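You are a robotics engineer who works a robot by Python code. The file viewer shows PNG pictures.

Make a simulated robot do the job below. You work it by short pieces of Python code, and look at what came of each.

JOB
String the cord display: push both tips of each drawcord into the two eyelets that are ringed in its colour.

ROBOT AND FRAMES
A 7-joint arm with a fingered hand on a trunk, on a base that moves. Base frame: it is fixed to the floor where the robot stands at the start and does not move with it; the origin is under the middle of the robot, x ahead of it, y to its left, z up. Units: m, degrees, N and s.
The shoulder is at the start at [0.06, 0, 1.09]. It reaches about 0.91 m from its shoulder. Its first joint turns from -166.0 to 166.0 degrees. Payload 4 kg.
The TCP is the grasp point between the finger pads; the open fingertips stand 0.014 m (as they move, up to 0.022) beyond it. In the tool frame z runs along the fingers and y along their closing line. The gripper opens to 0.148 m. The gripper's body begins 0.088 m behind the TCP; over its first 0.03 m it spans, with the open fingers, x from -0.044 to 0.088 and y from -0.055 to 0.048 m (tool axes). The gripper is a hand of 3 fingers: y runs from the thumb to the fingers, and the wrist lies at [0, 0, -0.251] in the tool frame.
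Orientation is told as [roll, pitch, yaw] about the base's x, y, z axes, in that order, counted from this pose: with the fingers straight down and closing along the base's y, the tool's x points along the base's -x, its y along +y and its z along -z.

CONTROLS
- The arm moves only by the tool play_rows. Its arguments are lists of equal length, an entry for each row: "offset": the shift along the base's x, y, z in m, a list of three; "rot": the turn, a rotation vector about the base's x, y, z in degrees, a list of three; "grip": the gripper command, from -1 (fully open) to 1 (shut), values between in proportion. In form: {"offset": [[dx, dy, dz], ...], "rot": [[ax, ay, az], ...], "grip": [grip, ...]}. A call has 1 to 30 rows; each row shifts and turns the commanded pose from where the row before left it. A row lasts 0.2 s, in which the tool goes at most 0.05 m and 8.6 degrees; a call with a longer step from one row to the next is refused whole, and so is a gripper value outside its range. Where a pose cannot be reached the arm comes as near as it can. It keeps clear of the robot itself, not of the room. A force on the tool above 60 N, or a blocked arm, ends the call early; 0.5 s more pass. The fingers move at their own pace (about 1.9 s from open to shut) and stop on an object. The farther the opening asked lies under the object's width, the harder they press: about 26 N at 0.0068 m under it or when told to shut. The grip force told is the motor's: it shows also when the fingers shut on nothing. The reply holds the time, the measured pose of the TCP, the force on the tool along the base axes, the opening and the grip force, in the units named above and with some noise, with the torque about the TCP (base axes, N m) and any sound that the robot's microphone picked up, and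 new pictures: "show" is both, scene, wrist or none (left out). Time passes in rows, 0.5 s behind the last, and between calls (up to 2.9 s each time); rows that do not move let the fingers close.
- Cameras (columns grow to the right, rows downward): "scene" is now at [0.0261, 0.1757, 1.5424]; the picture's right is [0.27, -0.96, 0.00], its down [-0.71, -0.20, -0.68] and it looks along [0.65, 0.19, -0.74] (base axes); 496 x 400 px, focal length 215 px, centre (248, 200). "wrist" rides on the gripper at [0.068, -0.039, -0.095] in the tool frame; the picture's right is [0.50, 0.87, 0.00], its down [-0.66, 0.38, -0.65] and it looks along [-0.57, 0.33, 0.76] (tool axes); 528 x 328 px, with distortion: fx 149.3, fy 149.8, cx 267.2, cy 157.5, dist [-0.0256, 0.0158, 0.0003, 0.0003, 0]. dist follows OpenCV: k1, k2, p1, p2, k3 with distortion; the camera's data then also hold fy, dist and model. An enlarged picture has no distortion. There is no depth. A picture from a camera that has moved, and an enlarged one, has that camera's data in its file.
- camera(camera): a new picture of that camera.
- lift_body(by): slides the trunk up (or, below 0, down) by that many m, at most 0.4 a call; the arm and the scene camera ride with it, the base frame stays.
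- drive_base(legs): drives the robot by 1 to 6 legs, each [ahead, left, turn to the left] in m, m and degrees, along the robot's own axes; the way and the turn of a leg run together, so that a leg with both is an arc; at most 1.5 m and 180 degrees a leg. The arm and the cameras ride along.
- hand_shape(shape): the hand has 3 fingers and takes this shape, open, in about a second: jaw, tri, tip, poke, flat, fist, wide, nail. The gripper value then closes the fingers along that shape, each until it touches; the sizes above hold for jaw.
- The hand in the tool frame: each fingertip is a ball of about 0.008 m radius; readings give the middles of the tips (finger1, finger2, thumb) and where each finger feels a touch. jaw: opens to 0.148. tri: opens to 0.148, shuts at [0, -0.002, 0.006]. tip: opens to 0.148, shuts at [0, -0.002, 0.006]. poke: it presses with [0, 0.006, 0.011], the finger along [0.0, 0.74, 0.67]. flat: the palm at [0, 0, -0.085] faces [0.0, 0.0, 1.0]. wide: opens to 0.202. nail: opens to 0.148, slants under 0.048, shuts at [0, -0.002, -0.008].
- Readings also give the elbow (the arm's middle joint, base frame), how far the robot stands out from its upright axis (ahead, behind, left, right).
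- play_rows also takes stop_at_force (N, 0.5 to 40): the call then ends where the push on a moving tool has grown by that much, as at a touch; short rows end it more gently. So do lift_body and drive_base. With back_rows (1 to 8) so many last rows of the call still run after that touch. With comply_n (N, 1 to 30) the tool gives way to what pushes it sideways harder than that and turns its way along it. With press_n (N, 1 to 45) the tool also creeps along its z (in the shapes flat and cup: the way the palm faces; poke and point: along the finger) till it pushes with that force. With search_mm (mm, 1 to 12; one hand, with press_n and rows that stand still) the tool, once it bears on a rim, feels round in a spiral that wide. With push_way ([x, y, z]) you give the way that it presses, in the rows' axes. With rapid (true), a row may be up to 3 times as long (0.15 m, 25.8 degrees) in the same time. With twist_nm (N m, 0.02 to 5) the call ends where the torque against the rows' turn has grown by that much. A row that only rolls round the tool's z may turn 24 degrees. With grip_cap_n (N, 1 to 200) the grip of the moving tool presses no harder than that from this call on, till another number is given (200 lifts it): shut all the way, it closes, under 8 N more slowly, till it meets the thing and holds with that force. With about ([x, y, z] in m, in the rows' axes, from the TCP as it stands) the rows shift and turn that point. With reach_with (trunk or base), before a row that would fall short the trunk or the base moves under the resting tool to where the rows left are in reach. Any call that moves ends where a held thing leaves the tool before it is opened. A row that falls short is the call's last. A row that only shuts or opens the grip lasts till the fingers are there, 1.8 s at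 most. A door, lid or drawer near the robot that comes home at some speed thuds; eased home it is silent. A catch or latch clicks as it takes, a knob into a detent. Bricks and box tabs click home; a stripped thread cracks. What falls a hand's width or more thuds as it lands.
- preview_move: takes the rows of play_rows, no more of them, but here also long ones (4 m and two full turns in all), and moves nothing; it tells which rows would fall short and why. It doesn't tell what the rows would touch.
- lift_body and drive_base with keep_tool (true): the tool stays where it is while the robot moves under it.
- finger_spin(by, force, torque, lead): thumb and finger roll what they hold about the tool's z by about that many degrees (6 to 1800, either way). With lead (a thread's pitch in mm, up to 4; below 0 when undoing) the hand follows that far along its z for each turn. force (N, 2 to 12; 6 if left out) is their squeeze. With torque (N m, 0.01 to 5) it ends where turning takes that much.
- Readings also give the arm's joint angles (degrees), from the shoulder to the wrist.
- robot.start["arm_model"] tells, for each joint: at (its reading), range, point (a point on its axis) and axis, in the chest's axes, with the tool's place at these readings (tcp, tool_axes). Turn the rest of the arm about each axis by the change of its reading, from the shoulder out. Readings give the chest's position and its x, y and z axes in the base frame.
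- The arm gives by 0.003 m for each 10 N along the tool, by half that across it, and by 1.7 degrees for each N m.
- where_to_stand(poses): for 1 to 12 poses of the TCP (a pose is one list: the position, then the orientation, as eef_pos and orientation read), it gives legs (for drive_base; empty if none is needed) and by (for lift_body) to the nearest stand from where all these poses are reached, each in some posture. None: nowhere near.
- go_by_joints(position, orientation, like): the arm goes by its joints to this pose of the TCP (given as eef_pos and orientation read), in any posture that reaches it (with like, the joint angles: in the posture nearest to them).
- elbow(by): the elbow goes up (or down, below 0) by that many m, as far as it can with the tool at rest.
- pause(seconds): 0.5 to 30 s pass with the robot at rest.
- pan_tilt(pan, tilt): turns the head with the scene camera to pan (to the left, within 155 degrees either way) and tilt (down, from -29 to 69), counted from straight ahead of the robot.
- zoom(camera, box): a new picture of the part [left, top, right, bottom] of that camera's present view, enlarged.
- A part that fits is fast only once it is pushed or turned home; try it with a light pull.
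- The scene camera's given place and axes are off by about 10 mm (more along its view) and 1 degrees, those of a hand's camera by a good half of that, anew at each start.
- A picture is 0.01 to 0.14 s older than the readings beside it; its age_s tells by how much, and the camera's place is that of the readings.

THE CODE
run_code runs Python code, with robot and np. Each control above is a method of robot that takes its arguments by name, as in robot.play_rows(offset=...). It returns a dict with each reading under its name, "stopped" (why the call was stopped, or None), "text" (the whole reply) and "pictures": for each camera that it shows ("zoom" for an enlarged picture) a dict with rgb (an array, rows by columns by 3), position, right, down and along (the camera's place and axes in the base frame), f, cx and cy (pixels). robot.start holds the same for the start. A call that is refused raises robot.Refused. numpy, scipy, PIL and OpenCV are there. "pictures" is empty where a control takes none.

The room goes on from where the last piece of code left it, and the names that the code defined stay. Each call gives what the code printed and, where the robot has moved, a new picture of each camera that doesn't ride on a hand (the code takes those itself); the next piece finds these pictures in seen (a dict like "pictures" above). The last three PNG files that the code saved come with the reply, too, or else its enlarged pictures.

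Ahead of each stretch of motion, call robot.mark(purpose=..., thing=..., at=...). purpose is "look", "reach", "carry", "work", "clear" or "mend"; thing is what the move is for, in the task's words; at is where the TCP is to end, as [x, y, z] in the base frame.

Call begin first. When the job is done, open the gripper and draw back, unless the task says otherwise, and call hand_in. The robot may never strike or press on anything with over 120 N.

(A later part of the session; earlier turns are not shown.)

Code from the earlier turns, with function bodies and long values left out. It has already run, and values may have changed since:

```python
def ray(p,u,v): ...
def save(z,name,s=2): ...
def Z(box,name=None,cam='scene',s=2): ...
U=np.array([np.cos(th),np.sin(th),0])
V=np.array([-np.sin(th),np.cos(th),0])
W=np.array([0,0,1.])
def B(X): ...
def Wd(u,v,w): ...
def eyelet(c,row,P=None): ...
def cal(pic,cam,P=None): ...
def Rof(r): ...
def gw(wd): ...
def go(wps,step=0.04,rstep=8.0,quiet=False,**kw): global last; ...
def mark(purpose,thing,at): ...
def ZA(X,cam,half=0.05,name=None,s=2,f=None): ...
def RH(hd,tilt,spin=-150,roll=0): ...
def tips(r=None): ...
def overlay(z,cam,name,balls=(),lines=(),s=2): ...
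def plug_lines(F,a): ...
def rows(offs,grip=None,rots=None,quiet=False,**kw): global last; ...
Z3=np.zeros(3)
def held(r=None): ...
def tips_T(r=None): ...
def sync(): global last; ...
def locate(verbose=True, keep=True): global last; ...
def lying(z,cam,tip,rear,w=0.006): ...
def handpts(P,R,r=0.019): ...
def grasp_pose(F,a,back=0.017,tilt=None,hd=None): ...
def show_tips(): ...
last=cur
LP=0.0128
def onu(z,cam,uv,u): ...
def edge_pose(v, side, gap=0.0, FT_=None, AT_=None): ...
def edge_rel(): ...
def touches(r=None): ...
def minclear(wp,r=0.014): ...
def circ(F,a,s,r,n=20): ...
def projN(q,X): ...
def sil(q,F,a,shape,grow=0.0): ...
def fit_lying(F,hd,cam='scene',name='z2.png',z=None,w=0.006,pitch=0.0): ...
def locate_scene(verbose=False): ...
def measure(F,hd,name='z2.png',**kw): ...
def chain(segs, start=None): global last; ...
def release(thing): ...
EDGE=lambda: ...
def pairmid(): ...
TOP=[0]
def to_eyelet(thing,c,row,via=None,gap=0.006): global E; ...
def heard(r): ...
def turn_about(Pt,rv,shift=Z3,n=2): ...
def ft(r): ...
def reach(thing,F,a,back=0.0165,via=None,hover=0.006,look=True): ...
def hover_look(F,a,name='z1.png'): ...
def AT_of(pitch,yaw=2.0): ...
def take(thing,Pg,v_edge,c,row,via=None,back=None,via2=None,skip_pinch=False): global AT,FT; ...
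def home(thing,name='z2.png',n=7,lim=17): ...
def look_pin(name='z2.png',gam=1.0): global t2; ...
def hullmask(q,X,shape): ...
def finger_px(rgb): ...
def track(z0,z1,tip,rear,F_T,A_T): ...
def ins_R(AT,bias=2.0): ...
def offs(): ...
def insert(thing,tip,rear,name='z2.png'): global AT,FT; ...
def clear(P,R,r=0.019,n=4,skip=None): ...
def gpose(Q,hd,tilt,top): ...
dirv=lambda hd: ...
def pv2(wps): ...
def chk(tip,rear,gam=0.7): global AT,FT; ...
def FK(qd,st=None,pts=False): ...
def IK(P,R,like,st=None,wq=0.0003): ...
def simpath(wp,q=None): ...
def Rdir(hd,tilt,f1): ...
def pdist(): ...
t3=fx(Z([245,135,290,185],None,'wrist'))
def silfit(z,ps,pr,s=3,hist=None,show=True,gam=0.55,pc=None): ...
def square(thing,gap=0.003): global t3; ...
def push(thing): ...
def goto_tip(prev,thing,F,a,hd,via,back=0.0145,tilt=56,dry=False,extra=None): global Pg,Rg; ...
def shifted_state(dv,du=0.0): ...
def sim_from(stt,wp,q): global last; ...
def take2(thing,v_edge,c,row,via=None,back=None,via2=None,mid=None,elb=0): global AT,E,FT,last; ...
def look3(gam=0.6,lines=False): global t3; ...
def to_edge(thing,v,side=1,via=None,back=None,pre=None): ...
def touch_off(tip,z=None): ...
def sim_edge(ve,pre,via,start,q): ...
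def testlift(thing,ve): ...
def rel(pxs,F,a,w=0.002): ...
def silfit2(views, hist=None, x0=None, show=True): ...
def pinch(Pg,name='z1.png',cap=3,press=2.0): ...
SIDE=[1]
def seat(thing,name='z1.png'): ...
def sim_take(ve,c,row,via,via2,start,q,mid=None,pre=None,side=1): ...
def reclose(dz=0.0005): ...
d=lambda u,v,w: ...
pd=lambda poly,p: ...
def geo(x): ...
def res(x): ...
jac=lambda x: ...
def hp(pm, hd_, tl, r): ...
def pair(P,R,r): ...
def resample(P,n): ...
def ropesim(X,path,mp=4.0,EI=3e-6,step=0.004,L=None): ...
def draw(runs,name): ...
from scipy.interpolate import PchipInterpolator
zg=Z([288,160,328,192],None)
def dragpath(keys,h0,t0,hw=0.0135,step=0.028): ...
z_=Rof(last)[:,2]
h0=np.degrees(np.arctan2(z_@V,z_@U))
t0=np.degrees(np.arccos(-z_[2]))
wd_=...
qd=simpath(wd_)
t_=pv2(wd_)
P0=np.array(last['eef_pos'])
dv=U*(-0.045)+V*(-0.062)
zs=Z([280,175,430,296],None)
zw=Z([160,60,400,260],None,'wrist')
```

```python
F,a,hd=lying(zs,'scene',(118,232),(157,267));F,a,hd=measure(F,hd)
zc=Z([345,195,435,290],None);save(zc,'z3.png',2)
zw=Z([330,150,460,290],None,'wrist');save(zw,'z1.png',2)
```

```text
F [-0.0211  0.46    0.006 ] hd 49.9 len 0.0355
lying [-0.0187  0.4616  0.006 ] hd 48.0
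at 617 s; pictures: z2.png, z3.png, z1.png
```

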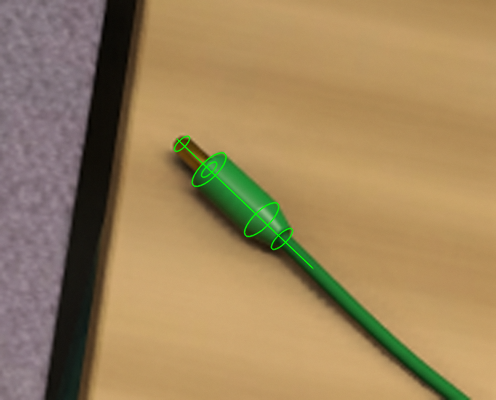

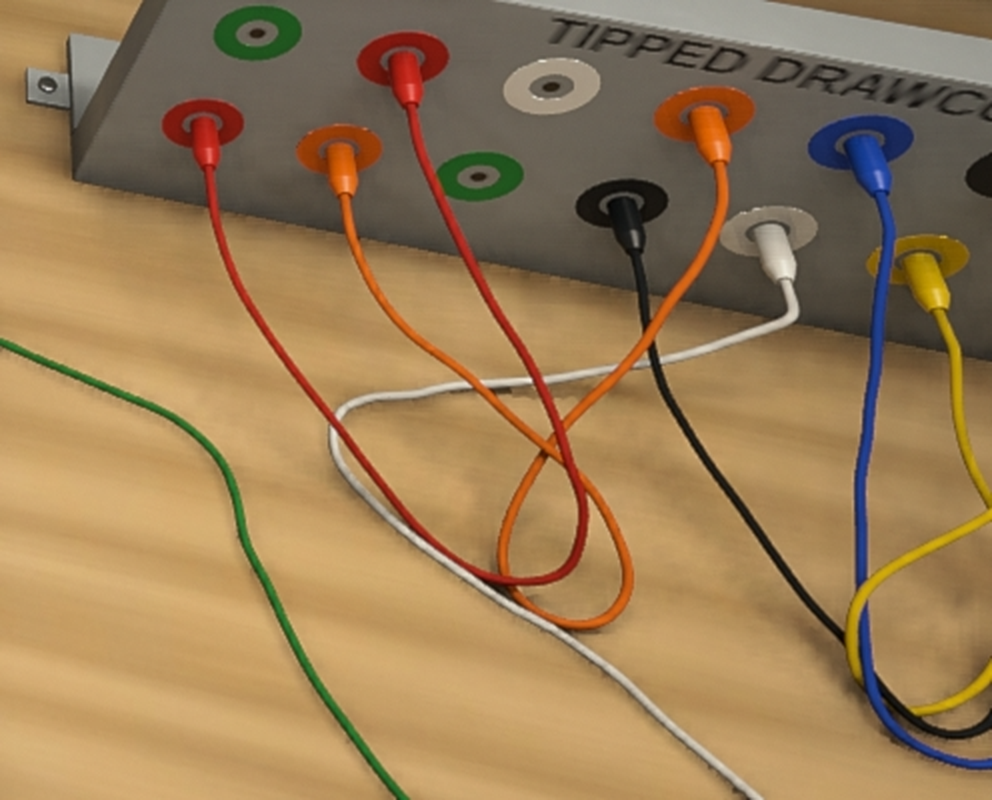

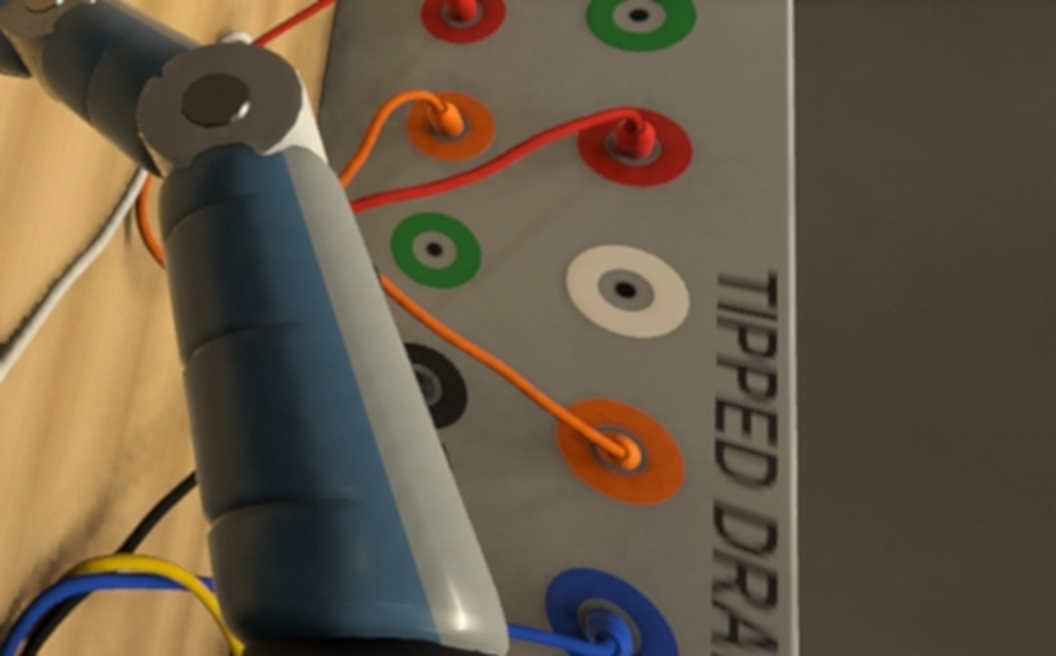

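```python
def curve3(za,ca,pa,zb,cb,pb):
    qa,qb=cal(za,ca),cal(zb,cb);pb_,_=resample(np.array(pb,float),200);RB=[ray(qb,*(p/2)) for p in pb_];out=[]
    for p in pa:
        o,d_=ray(qa,p[0]/2,p[1]/2);best=None
        for o2,d2 in RB:
            n=np.cross(d_,d2);e=abs((o2-o)@n)/np.linalg.norm(n)
            if best is None or e<best[0]: t=np.cross(o2-o,d2)@n/(n@n);best=(e,o+t*d_)
        out.append(np.r_[B(best[1]),best[0]])
    return np.array(out)
CR=curve3(zw,'wrist',[(640,118),(610,118),(560,133),(510,160),(460,182),(410,195),(355,207)],zc,'scene',[(412,105),(422,155),(445,210),(480,280),(520,345),(550,405),(572,460),(583,510)])
CO=curve3(zw,'wrist',[(625,453),(580,430),(540,398),(500,368),(450,335),(410,305),(383,283)],zc,'scene',[(720,165),(720,210),(700,260),(670,310),(640,355),(605,390),(570,420),(535,465)])
print(CR.round(3),CO.round(3),sep='\n')
E=eyelet(2,0);Ri=ins_R(AT_of(72,0));Pi=E-Ri@np.array([0.004,0.001,0.0197])
print({k:B(X).round(3).tolist() for k,(X,r_) in handpts(Pi,Ri,0.012).items()})
Pg,Rg=grasp_pose(F,a,0.0142,hd=hd,tilt=56);P0=np.array(last['eef_pos']);st=(P0+W*0.03,Rof(last))
wp=chain([(Pg+W*0.022,Rg,gw(0.022),dict(via=Wd(-0.22,0.33,0.12),step=0.04)),(Pg+W*0.008,Rg,None,dict(step=0.008))],start=st)
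print(pv2([(st[0],None,None)]+wp),sorted(minclear(wp,0.019),key=lambda x:x[1])[:3],clear(Pg,Rg));qs=simpath([(st[0],None)]+wp);print(qs[-1],qs[:,5].max());q1=qs[-1]
for sd,ve,via in((1,0.235,Wd(-0.12,0.40,0.24)),(-1,0.2,Wd(-0.12,0.40,0.24)),(-1,0.12,Wd(-0.14,0.36,0.24))):
    qs=sim_take(ve,2,0,via,Wd(-0.12,0.14,0.21),(Pg,Rg),q1,side=sd)
```

```text
[[-0.042  0.187  0.126  0.   ]
 [-0.062  0.18   0.118  0.   ]
 [-0.118  0.156  0.105  0.   ]
 [-0.067  0.157  0.09   0.   ]
 [-0.087  0.141  0.077  0.   ]
 [-0.15   0.121  0.071  0.   ]
 [-0.161  0.112  0.059  0.   ]]
[[-0.03   0.063  0.127  0.001]
 [-0.056  0.066  0.114  0.   ]
 [-0.074  0.073  0.104  0.   ]
 [-0.087  0.079  0.093  0.   ]
 [-0.1    0.084  0.08   0.   ]
 [-0.108  0.09   0.069  0.   ]
 [-0.114  0.095  0.061  0.   ]]
{'f1tip': [-0.011, 0.123, 0.072], 'f1dip': [-0.023, 0.123, 0.091], 'f1pip': [-0.05, 0.123, 0.112], 'f2tip': [-0.016, 0.112, 0.053], 'f2dip': [-0.034, 0.099, 0.051], 'f2pip': [-0.066, 0.087, 0.052], 'thtip': [-0.016, 0.134, 0.053], 'thdip': [-0.034, 0.147, 0.051], 'thpip': [-0.066, 0.158, 0.052], 'cam': [-0.109, 0.194, 0.128], 'palm': [-0.126, 0.123, 0.09], 'wrist': [-0.263, 0.123, 0.126]}
every row is in reach [('palm', 0.079), ('palm', 0.079), ('palm', 0.079)] {'palm': 0.079, 'f2pip': 0.09, 'wrist': 0.109, 'f2dip': 0.117}
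[ 24.  59.  25. 100. -81. -29.  82.] -28.0
0.235 12 14 edge [  39.   61.   17.   62. -126.  -76.   72.] end [ 55.  63.  27. 109. -40. -51.  48.] max j6 -29.0 lim [104.  55. 120.  38.  38.  39.  90.] [('f2tip', 0.019), ('f2tip', 0.02), ('f2dip-30', 0.026)] {'f2tip': -0.001, 'thtip': -0.0, 'thpip-11': 0.007, 'f2dip': 0.009, 'f1tip': 0.01, 'thdip': 0.01, 'palm': 0.019}
0.2 22 14 edge [ 15.  50.  33.  91.  77. -78.  60.] end [ 33.  58.   1. 109. -36. -64.  67.] max j6 -29.0 lim [131.  60. 114.  13.  82.  37.  90.] [('thtip', 0.015), ('thtip', 0.02), ('thtip', 0.021)] {'f2tip': -0.001, 'thtip': -0.0, 'f2dip': 0.009, 'f1tip': 0.01, 'thdip': 0.01, 'palm': 0.019, 'f2tip-11': 0.02}
0.12 22 14 edge [ 22.  49.  30.  92.  73. -70.  59.] end [ 33.  58.   1. 109. -36. -64.  67.] max j6 -29.0 lim [131.  60. 117.  10.  82.  44.  90.] [('thtip', 0.016), ('thtip', 0.02), ('thtip', 0.022)] {'f2tip': -0.001, 'thtip': -0.0, 'f2dip': 0.009, 'f1tip': 0.01, 'thdip': 0.01, 'f2pip-11': 0.013, 'palm': 0.019}
at 617 s; pictures: scene
```

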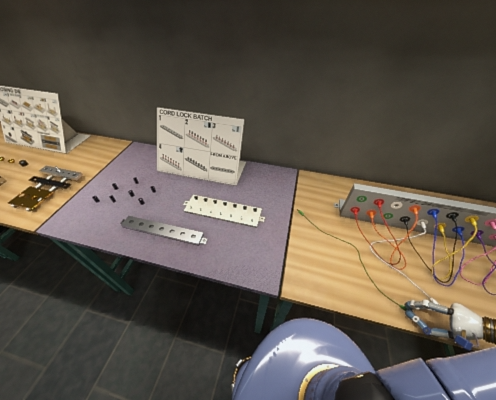

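```python
mark('clear','green drawcord tip',st[0]);rows([W*0.003],gw(0.020),quiet=True);go([(st[0],None,None)],quiet=True)
mark('reach','green drawcord tip',Pg);TOP[0]=0
r=go(wp,rstep=8.5);sync();show_tips()
zw=Z([235,130,285,180],None,'wrist');zz=zw.copy();zz['rgb']=(255*(zw['rgb']/255.)**0.65).astype(np.uint8);overlay(zz,'wrist','z2.png',lines=plug_lines(F,a),s=2);
```

```text
t 621.7 B [-0.0286  0.4496  0.0263] ori [ 36.6  46.  -55.3] F [0.2, 0.5, 0.2] T [0.0, 0.01, 0.02] w 0.0221 gf 0.1 stop None
    fingertips: [[0.0167, 0.01, 0.0058], [-0.0165, 0.01, 0.0057], [0.0, -0.019, 0.0064]]
    joint angles: [24.2, 59.0, 24.2, 100.6, -80.3, -29.0, 81.0]
    joints allow a turn about the tool's z of: [90.0, -320.0]
   tips [[-0.0178, 0.4608, 0.0386], [-0.0164, 0.4377, 0.0148], [-0.0407, 0.4605, 0.0143]]
at 622 s; pictures: scene, z2.png
```

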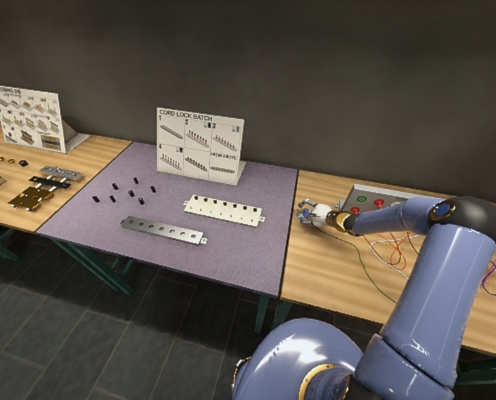

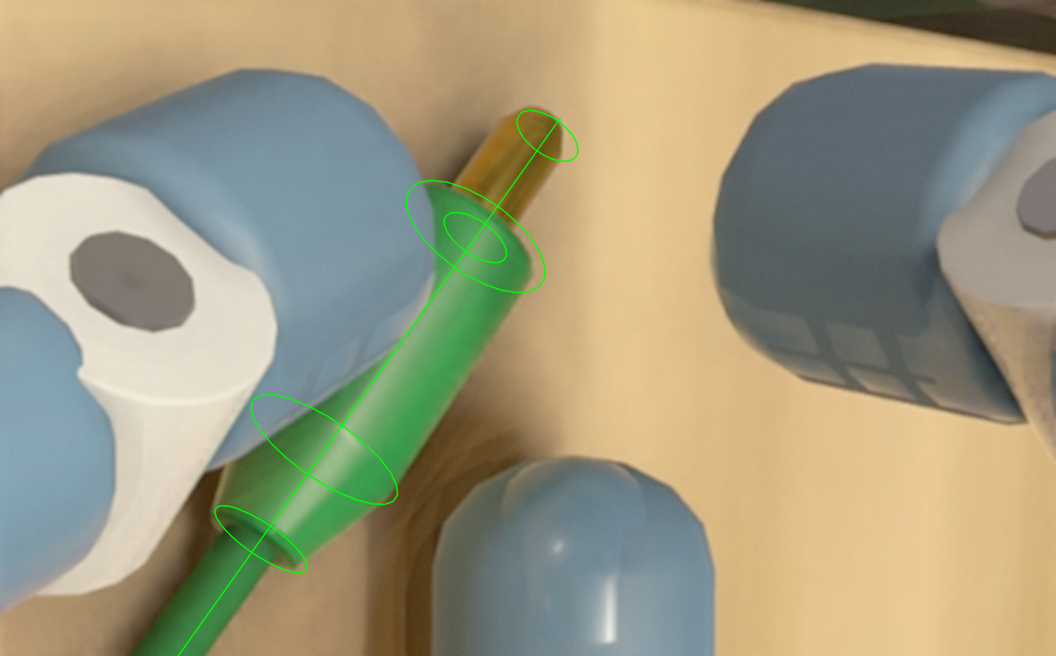

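```python
print(pinch(Pg,press=2.5));print(touches(),tips_T())
```

```text
t 1.5 f0 2.9 pinch dist 0.0229 h 0.011 [True, True] top touch False gf 2.6 w 0.0121 Fz 0.7 None
   tips [[-0.0202, 0.4583, 0.0237], [-0.0175, 0.4451, 0.009], [-0.0352, 0.4596, 0.0089]]
True
[None, array([-0.0093,  0.0012,  0.0062]), array([-0.0042, -0.0105,  0.0078])] [[ 0.0094  0.005   0.0047]
 [-0.0105  0.0061  0.0062]
 [ 0.0004 -0.014   0.0053]]
at 624 s; pictures: scene, z1.png
```

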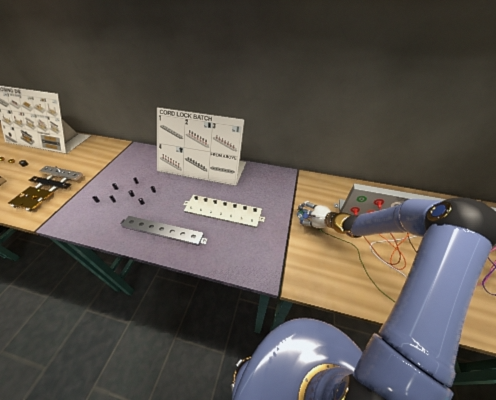

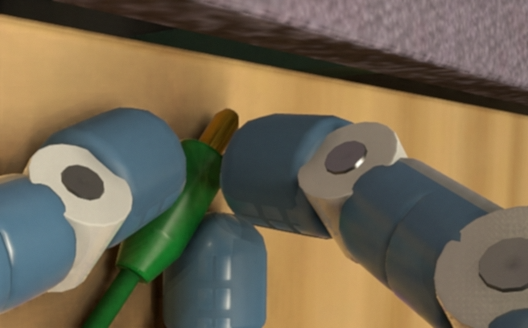

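```python
SIDE[0]=1;mark('carry','green drawcord tip',edge_pose(0.25,1,0.007)[0])
r=rows([W*0.004,W*0.008-a*0.004],grip_cap_n=2.2,quiet=True);print(r['stopped'],pdist(),r['grip_force'],r['grip_width'],r['fingertips'],r.get('touch'))
save(Z([235,115,315,185],None,'wrist'),'z1.png',1)
qs=sim_take(0.25,2,0,Wd(-0.10,0.39,0.24),Wd(-0.10,0.135,0.21),(np.array(last['eef_pos']),Rof(last)),None,side=1)
```

```text
None 0.0225 2.8 0.0105 [[0.0077, 0.0035, 0.0044], [-0.0111, 0.0062, 0.0061], [0.0002, -0.0132, 0.0062]] [None, [-0.0092, 0.0013, 0.0066], [-0.0039, -0.008, 0.0072]]
0.25 11 14 edge [  39.   59.   17.   65. -125.  -74.   71.] end [ 54.  63.  26. 109. -40. -51.  48.] max j6 -29.0 lim [105.  55. 121.  38.  39.  41.  90.] [('f2tip', 0.018), ('f2tip', 0.02), ('f2tip', 0.023)] {'f2tip': -0.001, 'thtip': -0.0, 'f2dip': 0.009, 'f1tip': 0.01, 'thdip': 0.01, 'thpip-11': 0.011, 'palm': 0.019}
at 625 s; pictures: scene, z1.png
```

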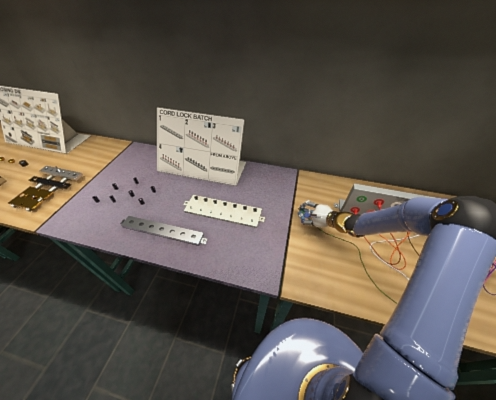

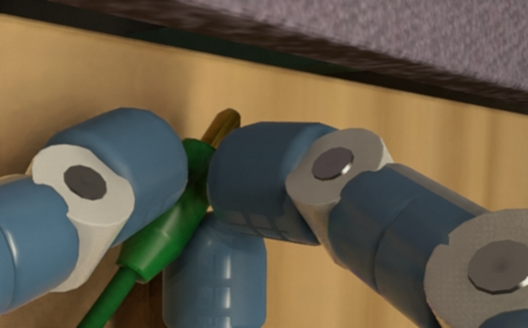

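```python
take2('green drawcord tip',0.25,2,0,via=Wd(-0.10,0.39,0.24),back=-a*0.005,via2=Wd(-0.10,0.135,0.21));print(tips_T())
```

```text
at edge 627.7 [38.3, 59.2, 16.0, 64.4, -125.1, -75.0, 71.1] None 2.1
edge lat,up -0.0021 0.0142 dist 0.0225
touch lat,up -0.0004 0.01 F 3.4
pressed lat,up -0.0005 -0.0004 F [-4.0, -3.2, 7.0] None
seated [True, True, True] 6.0 None
at eyelet 635.5 [54.8, 62.9, 27.0, 109.1, -40.0, -51.3, 48.2] None 5.9
[[ 0.0104  0.0054  0.0052]
 [-0.0119  0.0087  0.0072]
 [ 0.0014 -0.0043  0.0055]]
at 636 s; pictures: scene, z1.png, z2.png
```

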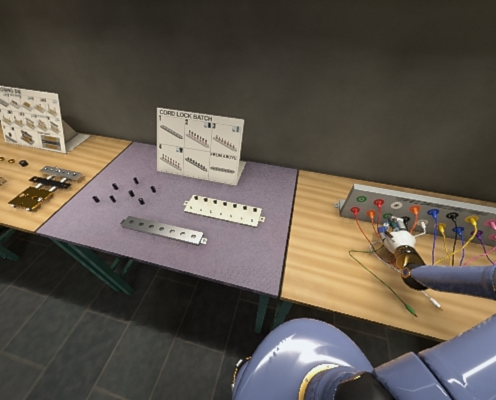

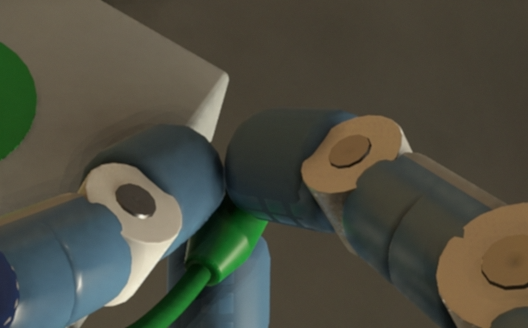

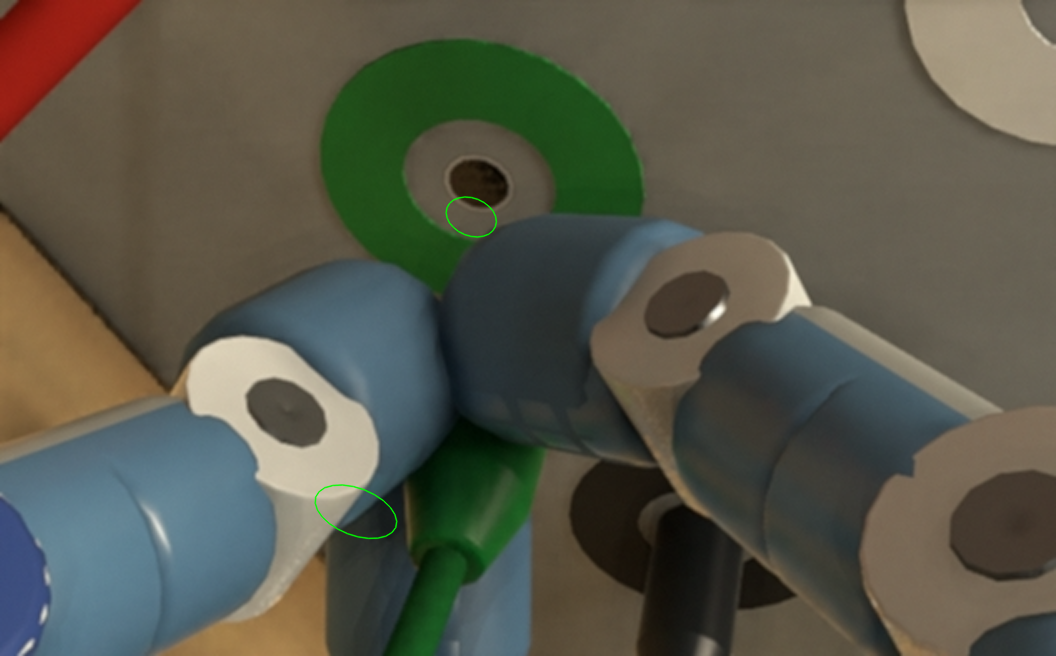

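```python
look3();print(touches(),ft(last))
fs_=locate_scene();zs=fs_(ZA(E-U*0.025,'scene',0.035));zz=zs.copy();zz['rgb']=(255*(zs['rgb']/255.)**0.6).astype(np.uint8);overlay(zz,'scene','z1.png',s=2);
```

```text
[array([0.0041, 0.0065, 0.0054]), array([-0.0074,  0.0086,  0.0058]), array([-0.0018,  0.0006,  0.0049])] (array([ 0.1, -0.4, -1.5]), array([0.02, 0.03, 0.01]))
at 638 s; pictures: z2.png, z1.png
```

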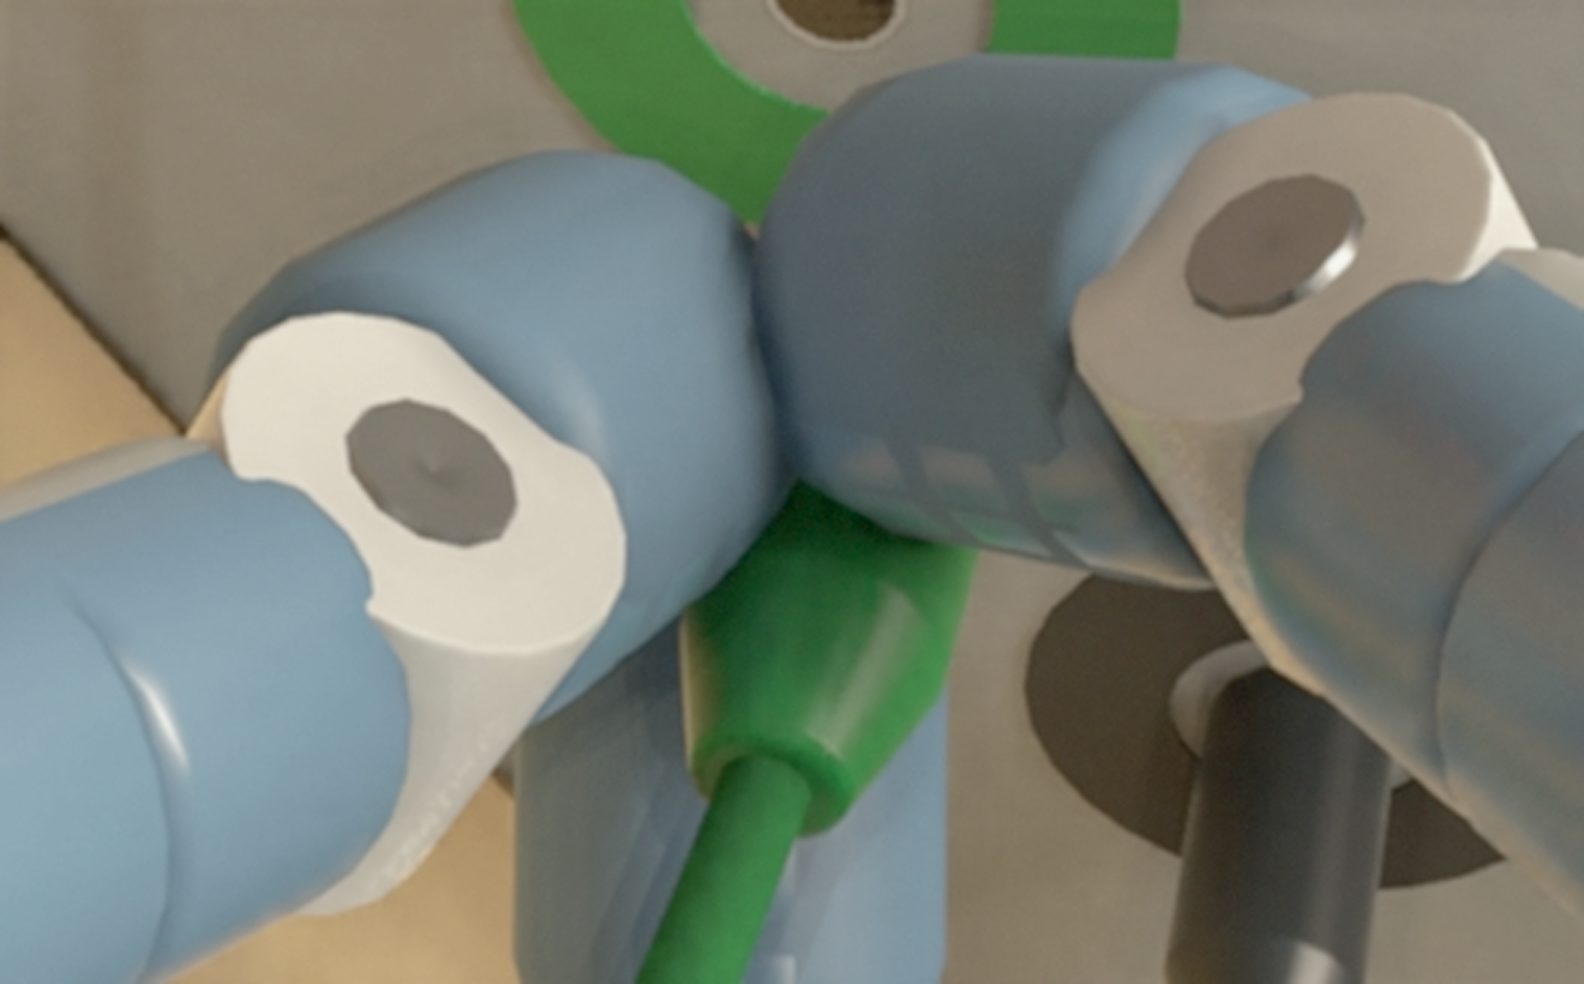

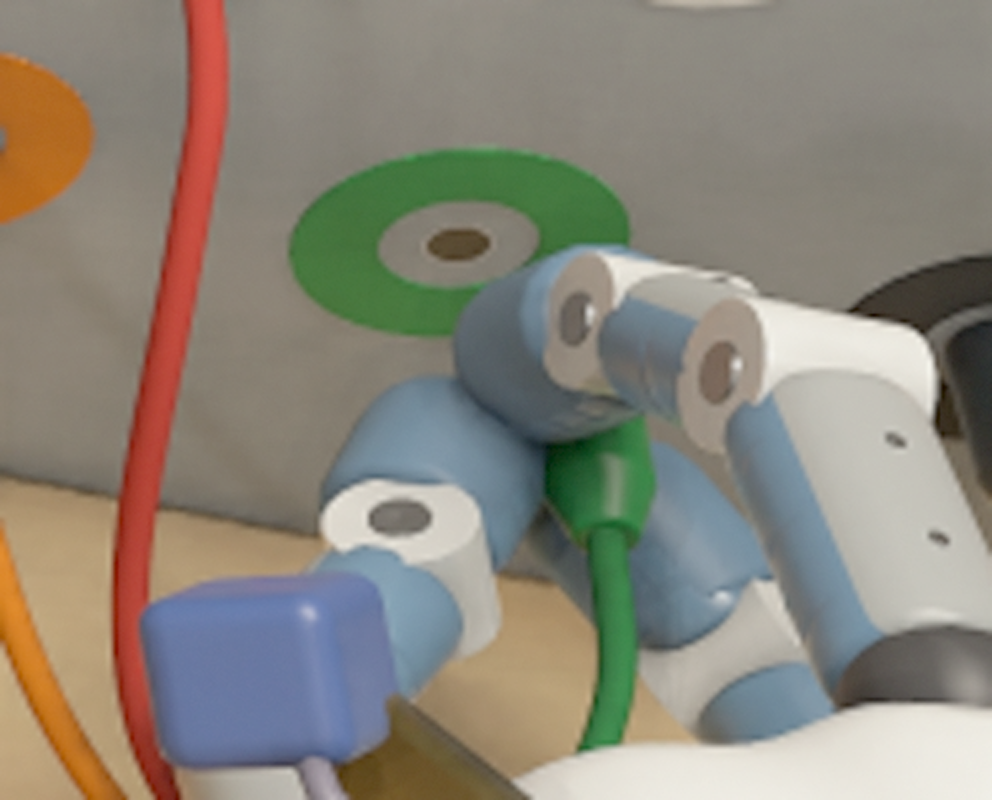

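```python
FT,AT=silfit2([(t3,'wrist',3,[(977,555),(963,620),(945,685),(905,738),(862,795),(681,625),(683,690),(688,750)],[(693,772),(715,747),(760,737),(810,752),(842,782),(850,805),(830,830),(708,798)],[(905,592)],0.00015),
 (zs,'scene',2,[(645,430),(652,465),(655,490),(644,520),(546,470),(550,500),(565,525)],[(578,535),(590,520),(615,517),(636,527)],[],0.0004)]);print(offs())
```

```text
FT [0.0027 0.01   0.0191] pitch,yaw [73.6  0.2] sd [0.41 0.23 0.22 0.79 0.91 0.33] tips back [-0.0121, -0.0152, -0.0154] res [-0.1 -1.  -0.8  0.   0.4 -1.  -1.3 -0.5  0.7  2.   0.1 -0.1  0.8  0.6
  0.1  1.  -0.8  0.4  0.7  0.6  2.   2.9  1.2  0.5 -0.1 -1.9 -1.5  0.3
 -0.6 -0.9  1.3 -0.3 -1.   1.   2.1]
off [-5.7 -7.2  5. ] hd 0.4 pitch 1.6
at 638 s; pictures: z2.png, z1.png
```

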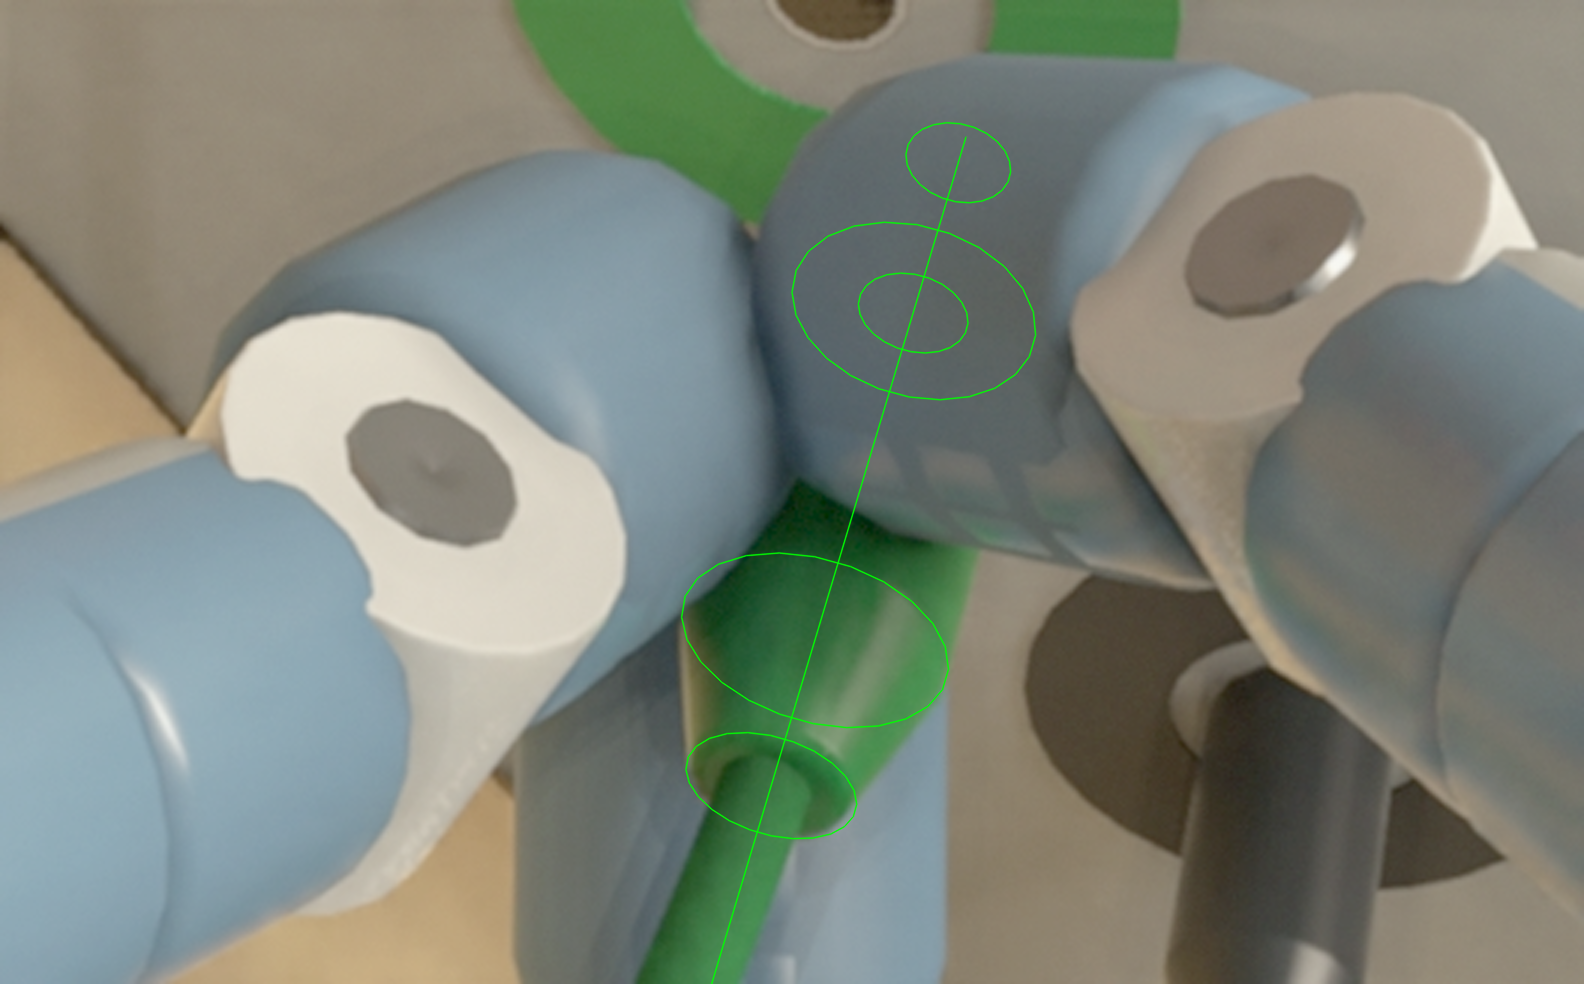

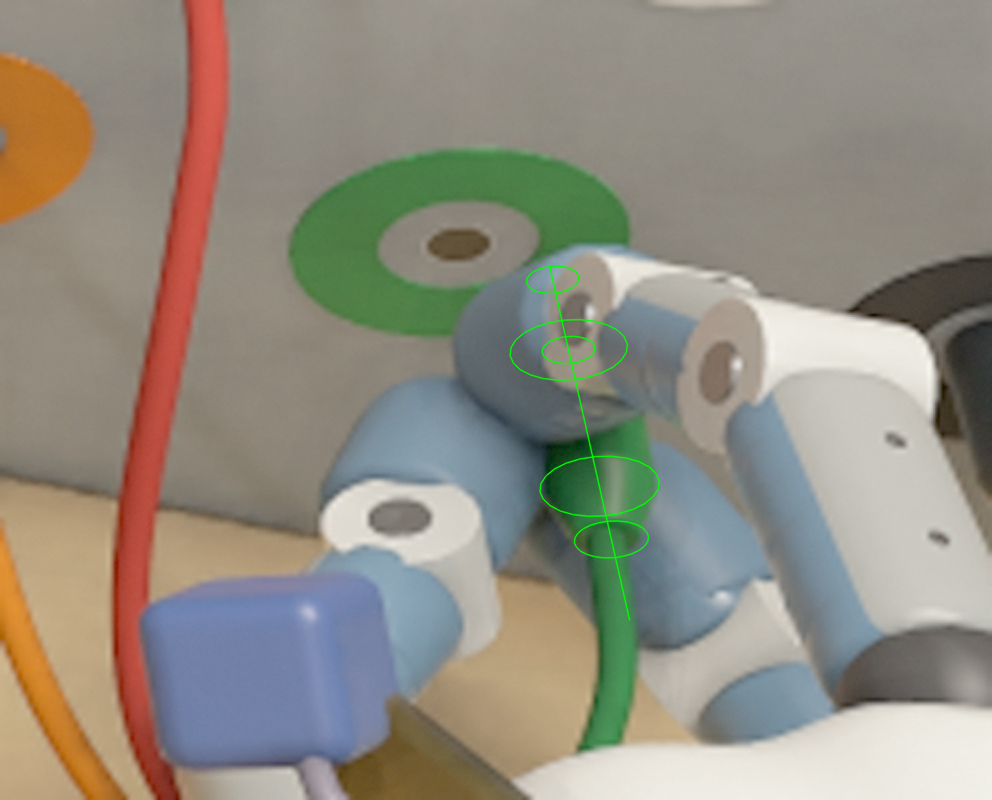

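```python
square('green drawcord tip');print(tips_T())
fs_=locate_scene();zs=fs_(ZA(E-U*0.025,'scene',0.035));zz=zs.copy();zz['rgb']=(255*(zs['rgb']/255.)**0.6).astype(np.uint8);overlay(zz,'scene','z1.png',lines=plug_lines(*held()),s=2);
```

```text
hand at home {'f1tip': 0.002, 'f2tip': 0.007, 'thtip': 0.007, 'f1dip': 0.013, 'thdip-10': 0.015}
off [-3.1 -0.7 -0.5] hd -0.1 pitch 2.7
[[ 0.0104  0.0054  0.0052]
 [-0.0131  0.0082  0.007 ]
 [ 0.0014 -0.0043  0.0055]]
at 639 s; pictures: scene, z2.png, z1.png
```

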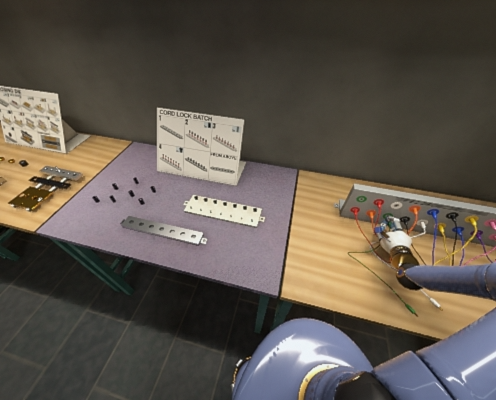

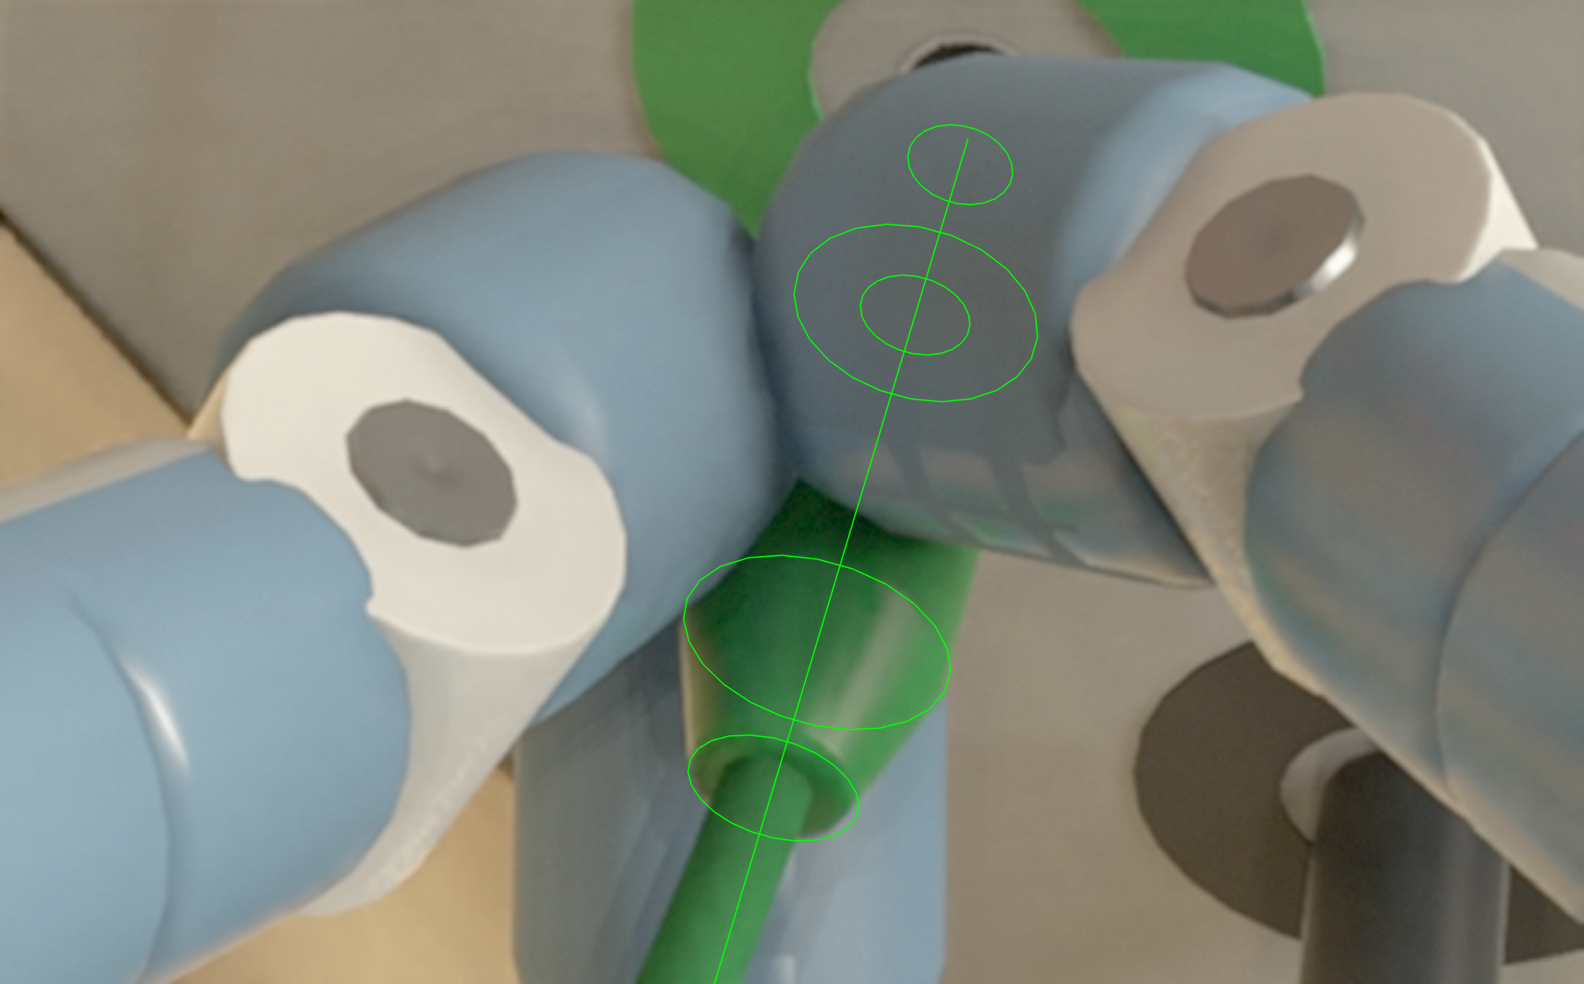

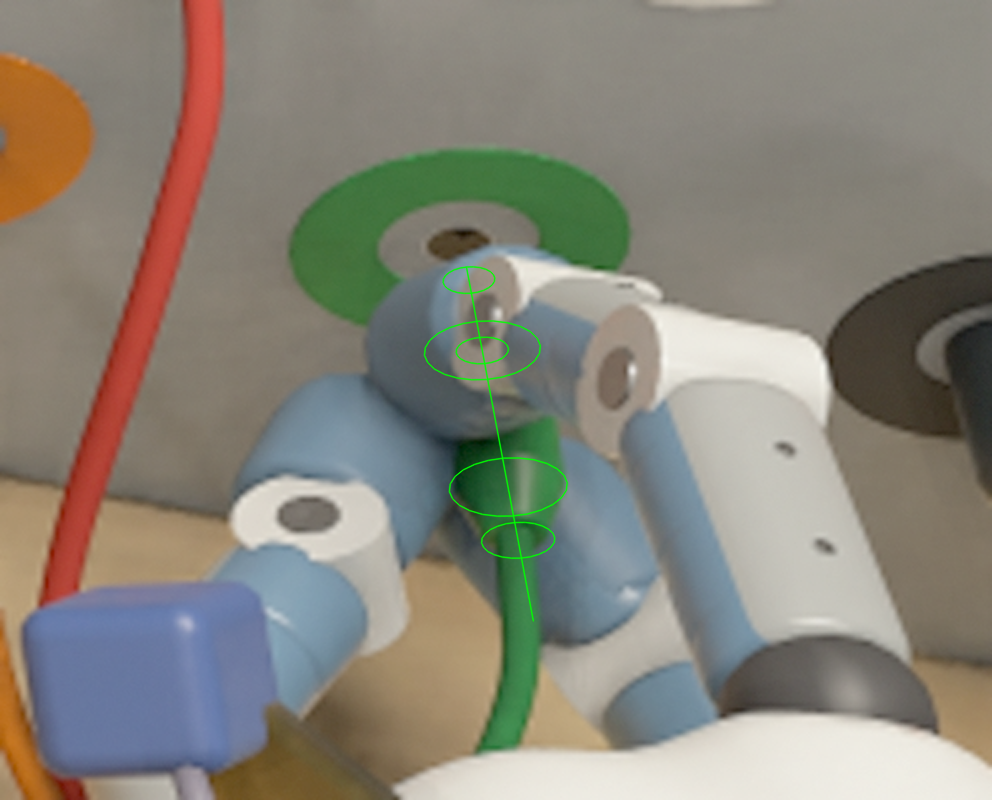

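```python
def stage1():
    F_,a_=held();e=E+W*0.0004-(F_+LP*a_);du=e@U;lat=e-U*du
    rows([lat+U*max(0,du-0.002),Z3],quiet=True)
    r=rows([U*0.0012]*7+[U*0.0004,Z3],stop_at_force=5,quiet=True);f=ft(r);locate(keep=False,verbose=False);print('stage1',f,bool(r['stopped']),offs(),tips_T())
mark('work','green drawcord tip',E-Rof(last)@FT)
stage1();look3(lines=True)
```

```text
stage1 (array([-0.3,  0.2, -0.1]), array([-0.  , -0.02,  0.02])) True off [4.6 0.6 0.5] hd -0.1 pitch 2.6 [[ 0.0087  0.0052  0.0053]
 [-0.0094  0.0045  0.0043]
 [-0.0007 -0.0022  0.0058]]
at 641 s; pictures: scene, z2.png
```

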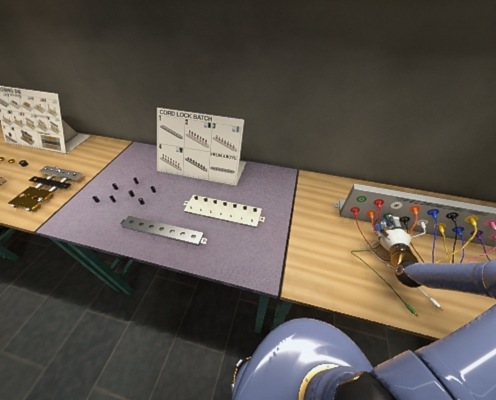

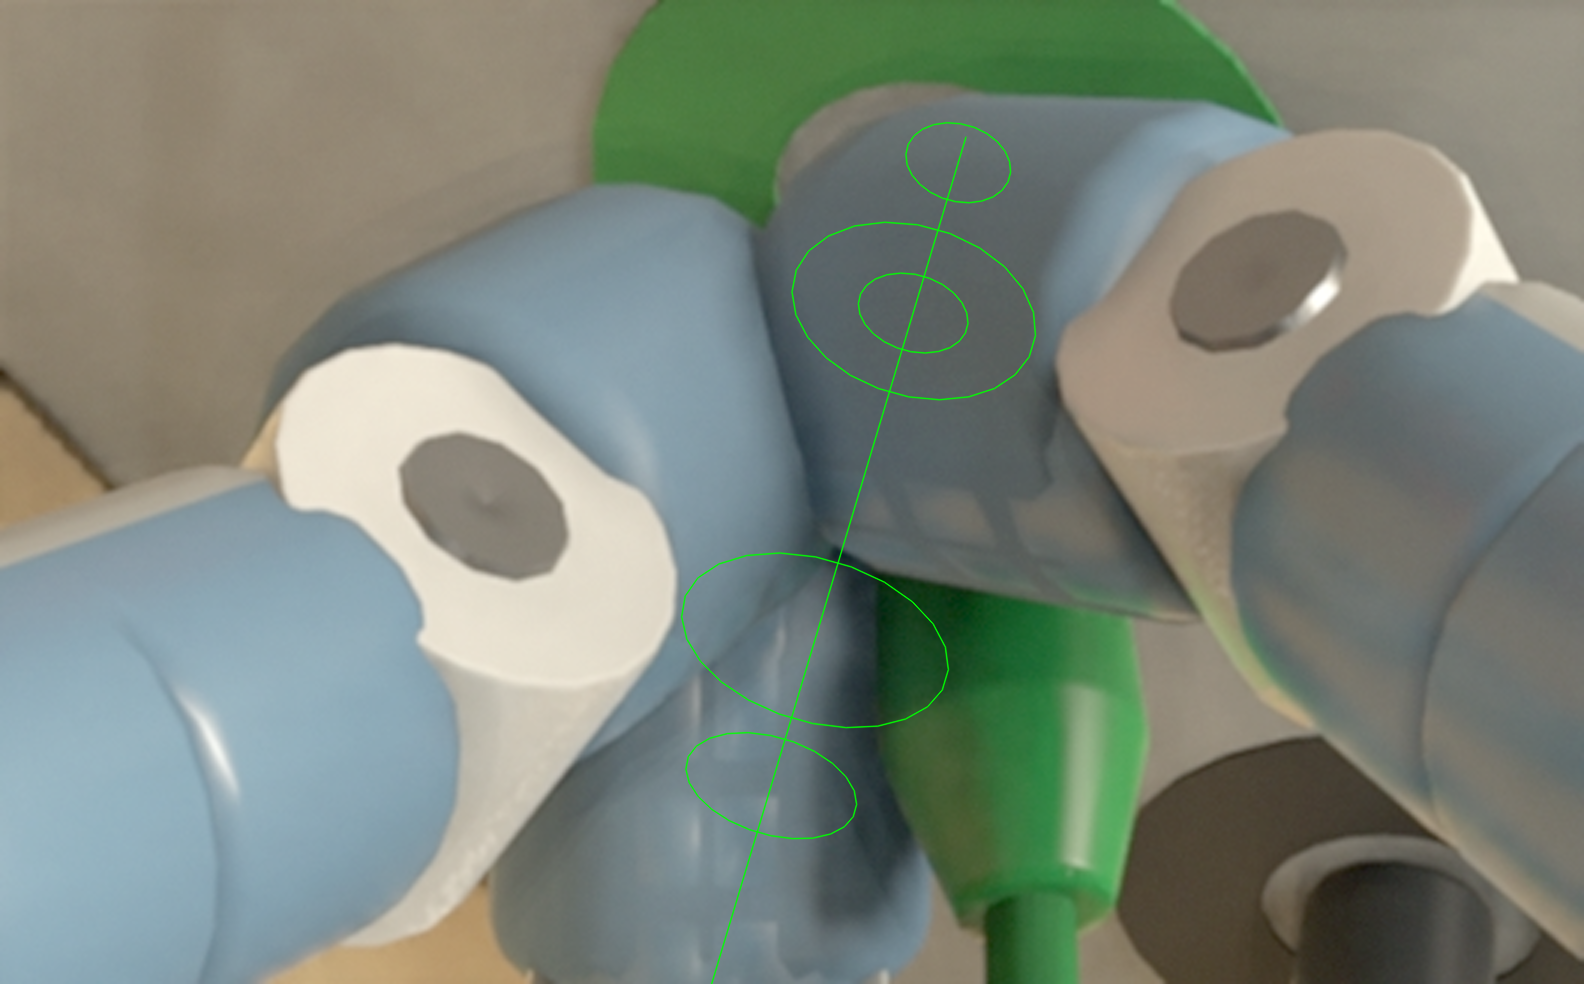

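```python
print(last['text']);print([(B(t)*1000).round(1) for t in tips()],(B(E)*1000).round(1))
look3()
fs_=locate_scene();zs=fs_(ZA(E-U*0.025,'scene',0.035));zz=zs.copy();zz['rgb']=(255*(zs['rgb']/255.)**0.6).astype(np.uint8);overlay(zz,'scene','z1.png',s=2);
zw=Z([215,130,335,260],'z3.png','wrist')
```

```text
t: 641.3
eef_pos: [0.6249, 0.587, 0.8584]
orientation: [63.9, 57.1, -81.9]
wrist_force: [-0.4, 0.0, -0.1]
torque: [0.01, -0.02, 0.02]
grip_width: 0.0
grip_force: 5.6
shape: tip
fingertips: [[0.0087, 0.0052, 0.0053], [-0.0094, 0.0045, 0.0043], [-0.0007, -0.0022, 0.0058]]
joint angles: [53.0, 64.7, 27.1, 107.6, -37.9, -52.7, 46.4]
elbow: [0.2983, 0.3572, 1.1993]
joints allow a turn about the tool's z of: [240.0, -320.0]
trunk travel left (down, up): [-0.523, 0.067]
robot x, y, heading: [-0.0489, 0.4319, 29.6]
stands out: [0.681, 0.337, 0.34, 0.319]
chest position: [-0.0512, 0.4361, 1.0881]
chest axes: [[0.8694, 0.4942, -0.0001], [-0.4942, 0.8694, 0.0], [0.0001, 0.0, 1.0]]
head pan, tilt: [15.9, 47.4]
stopped in row 8: the held thing left the tool; the commanded pose is now the measured one
[array([-20.9, 131.9,  65.9]), array([-25.7, 123.4,  50.6]), array([-23.2, 133.5,  54.2])] [ -0. 124.  60.]
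at 641 s; pictures: z2.png, z1.png, z3.png
```

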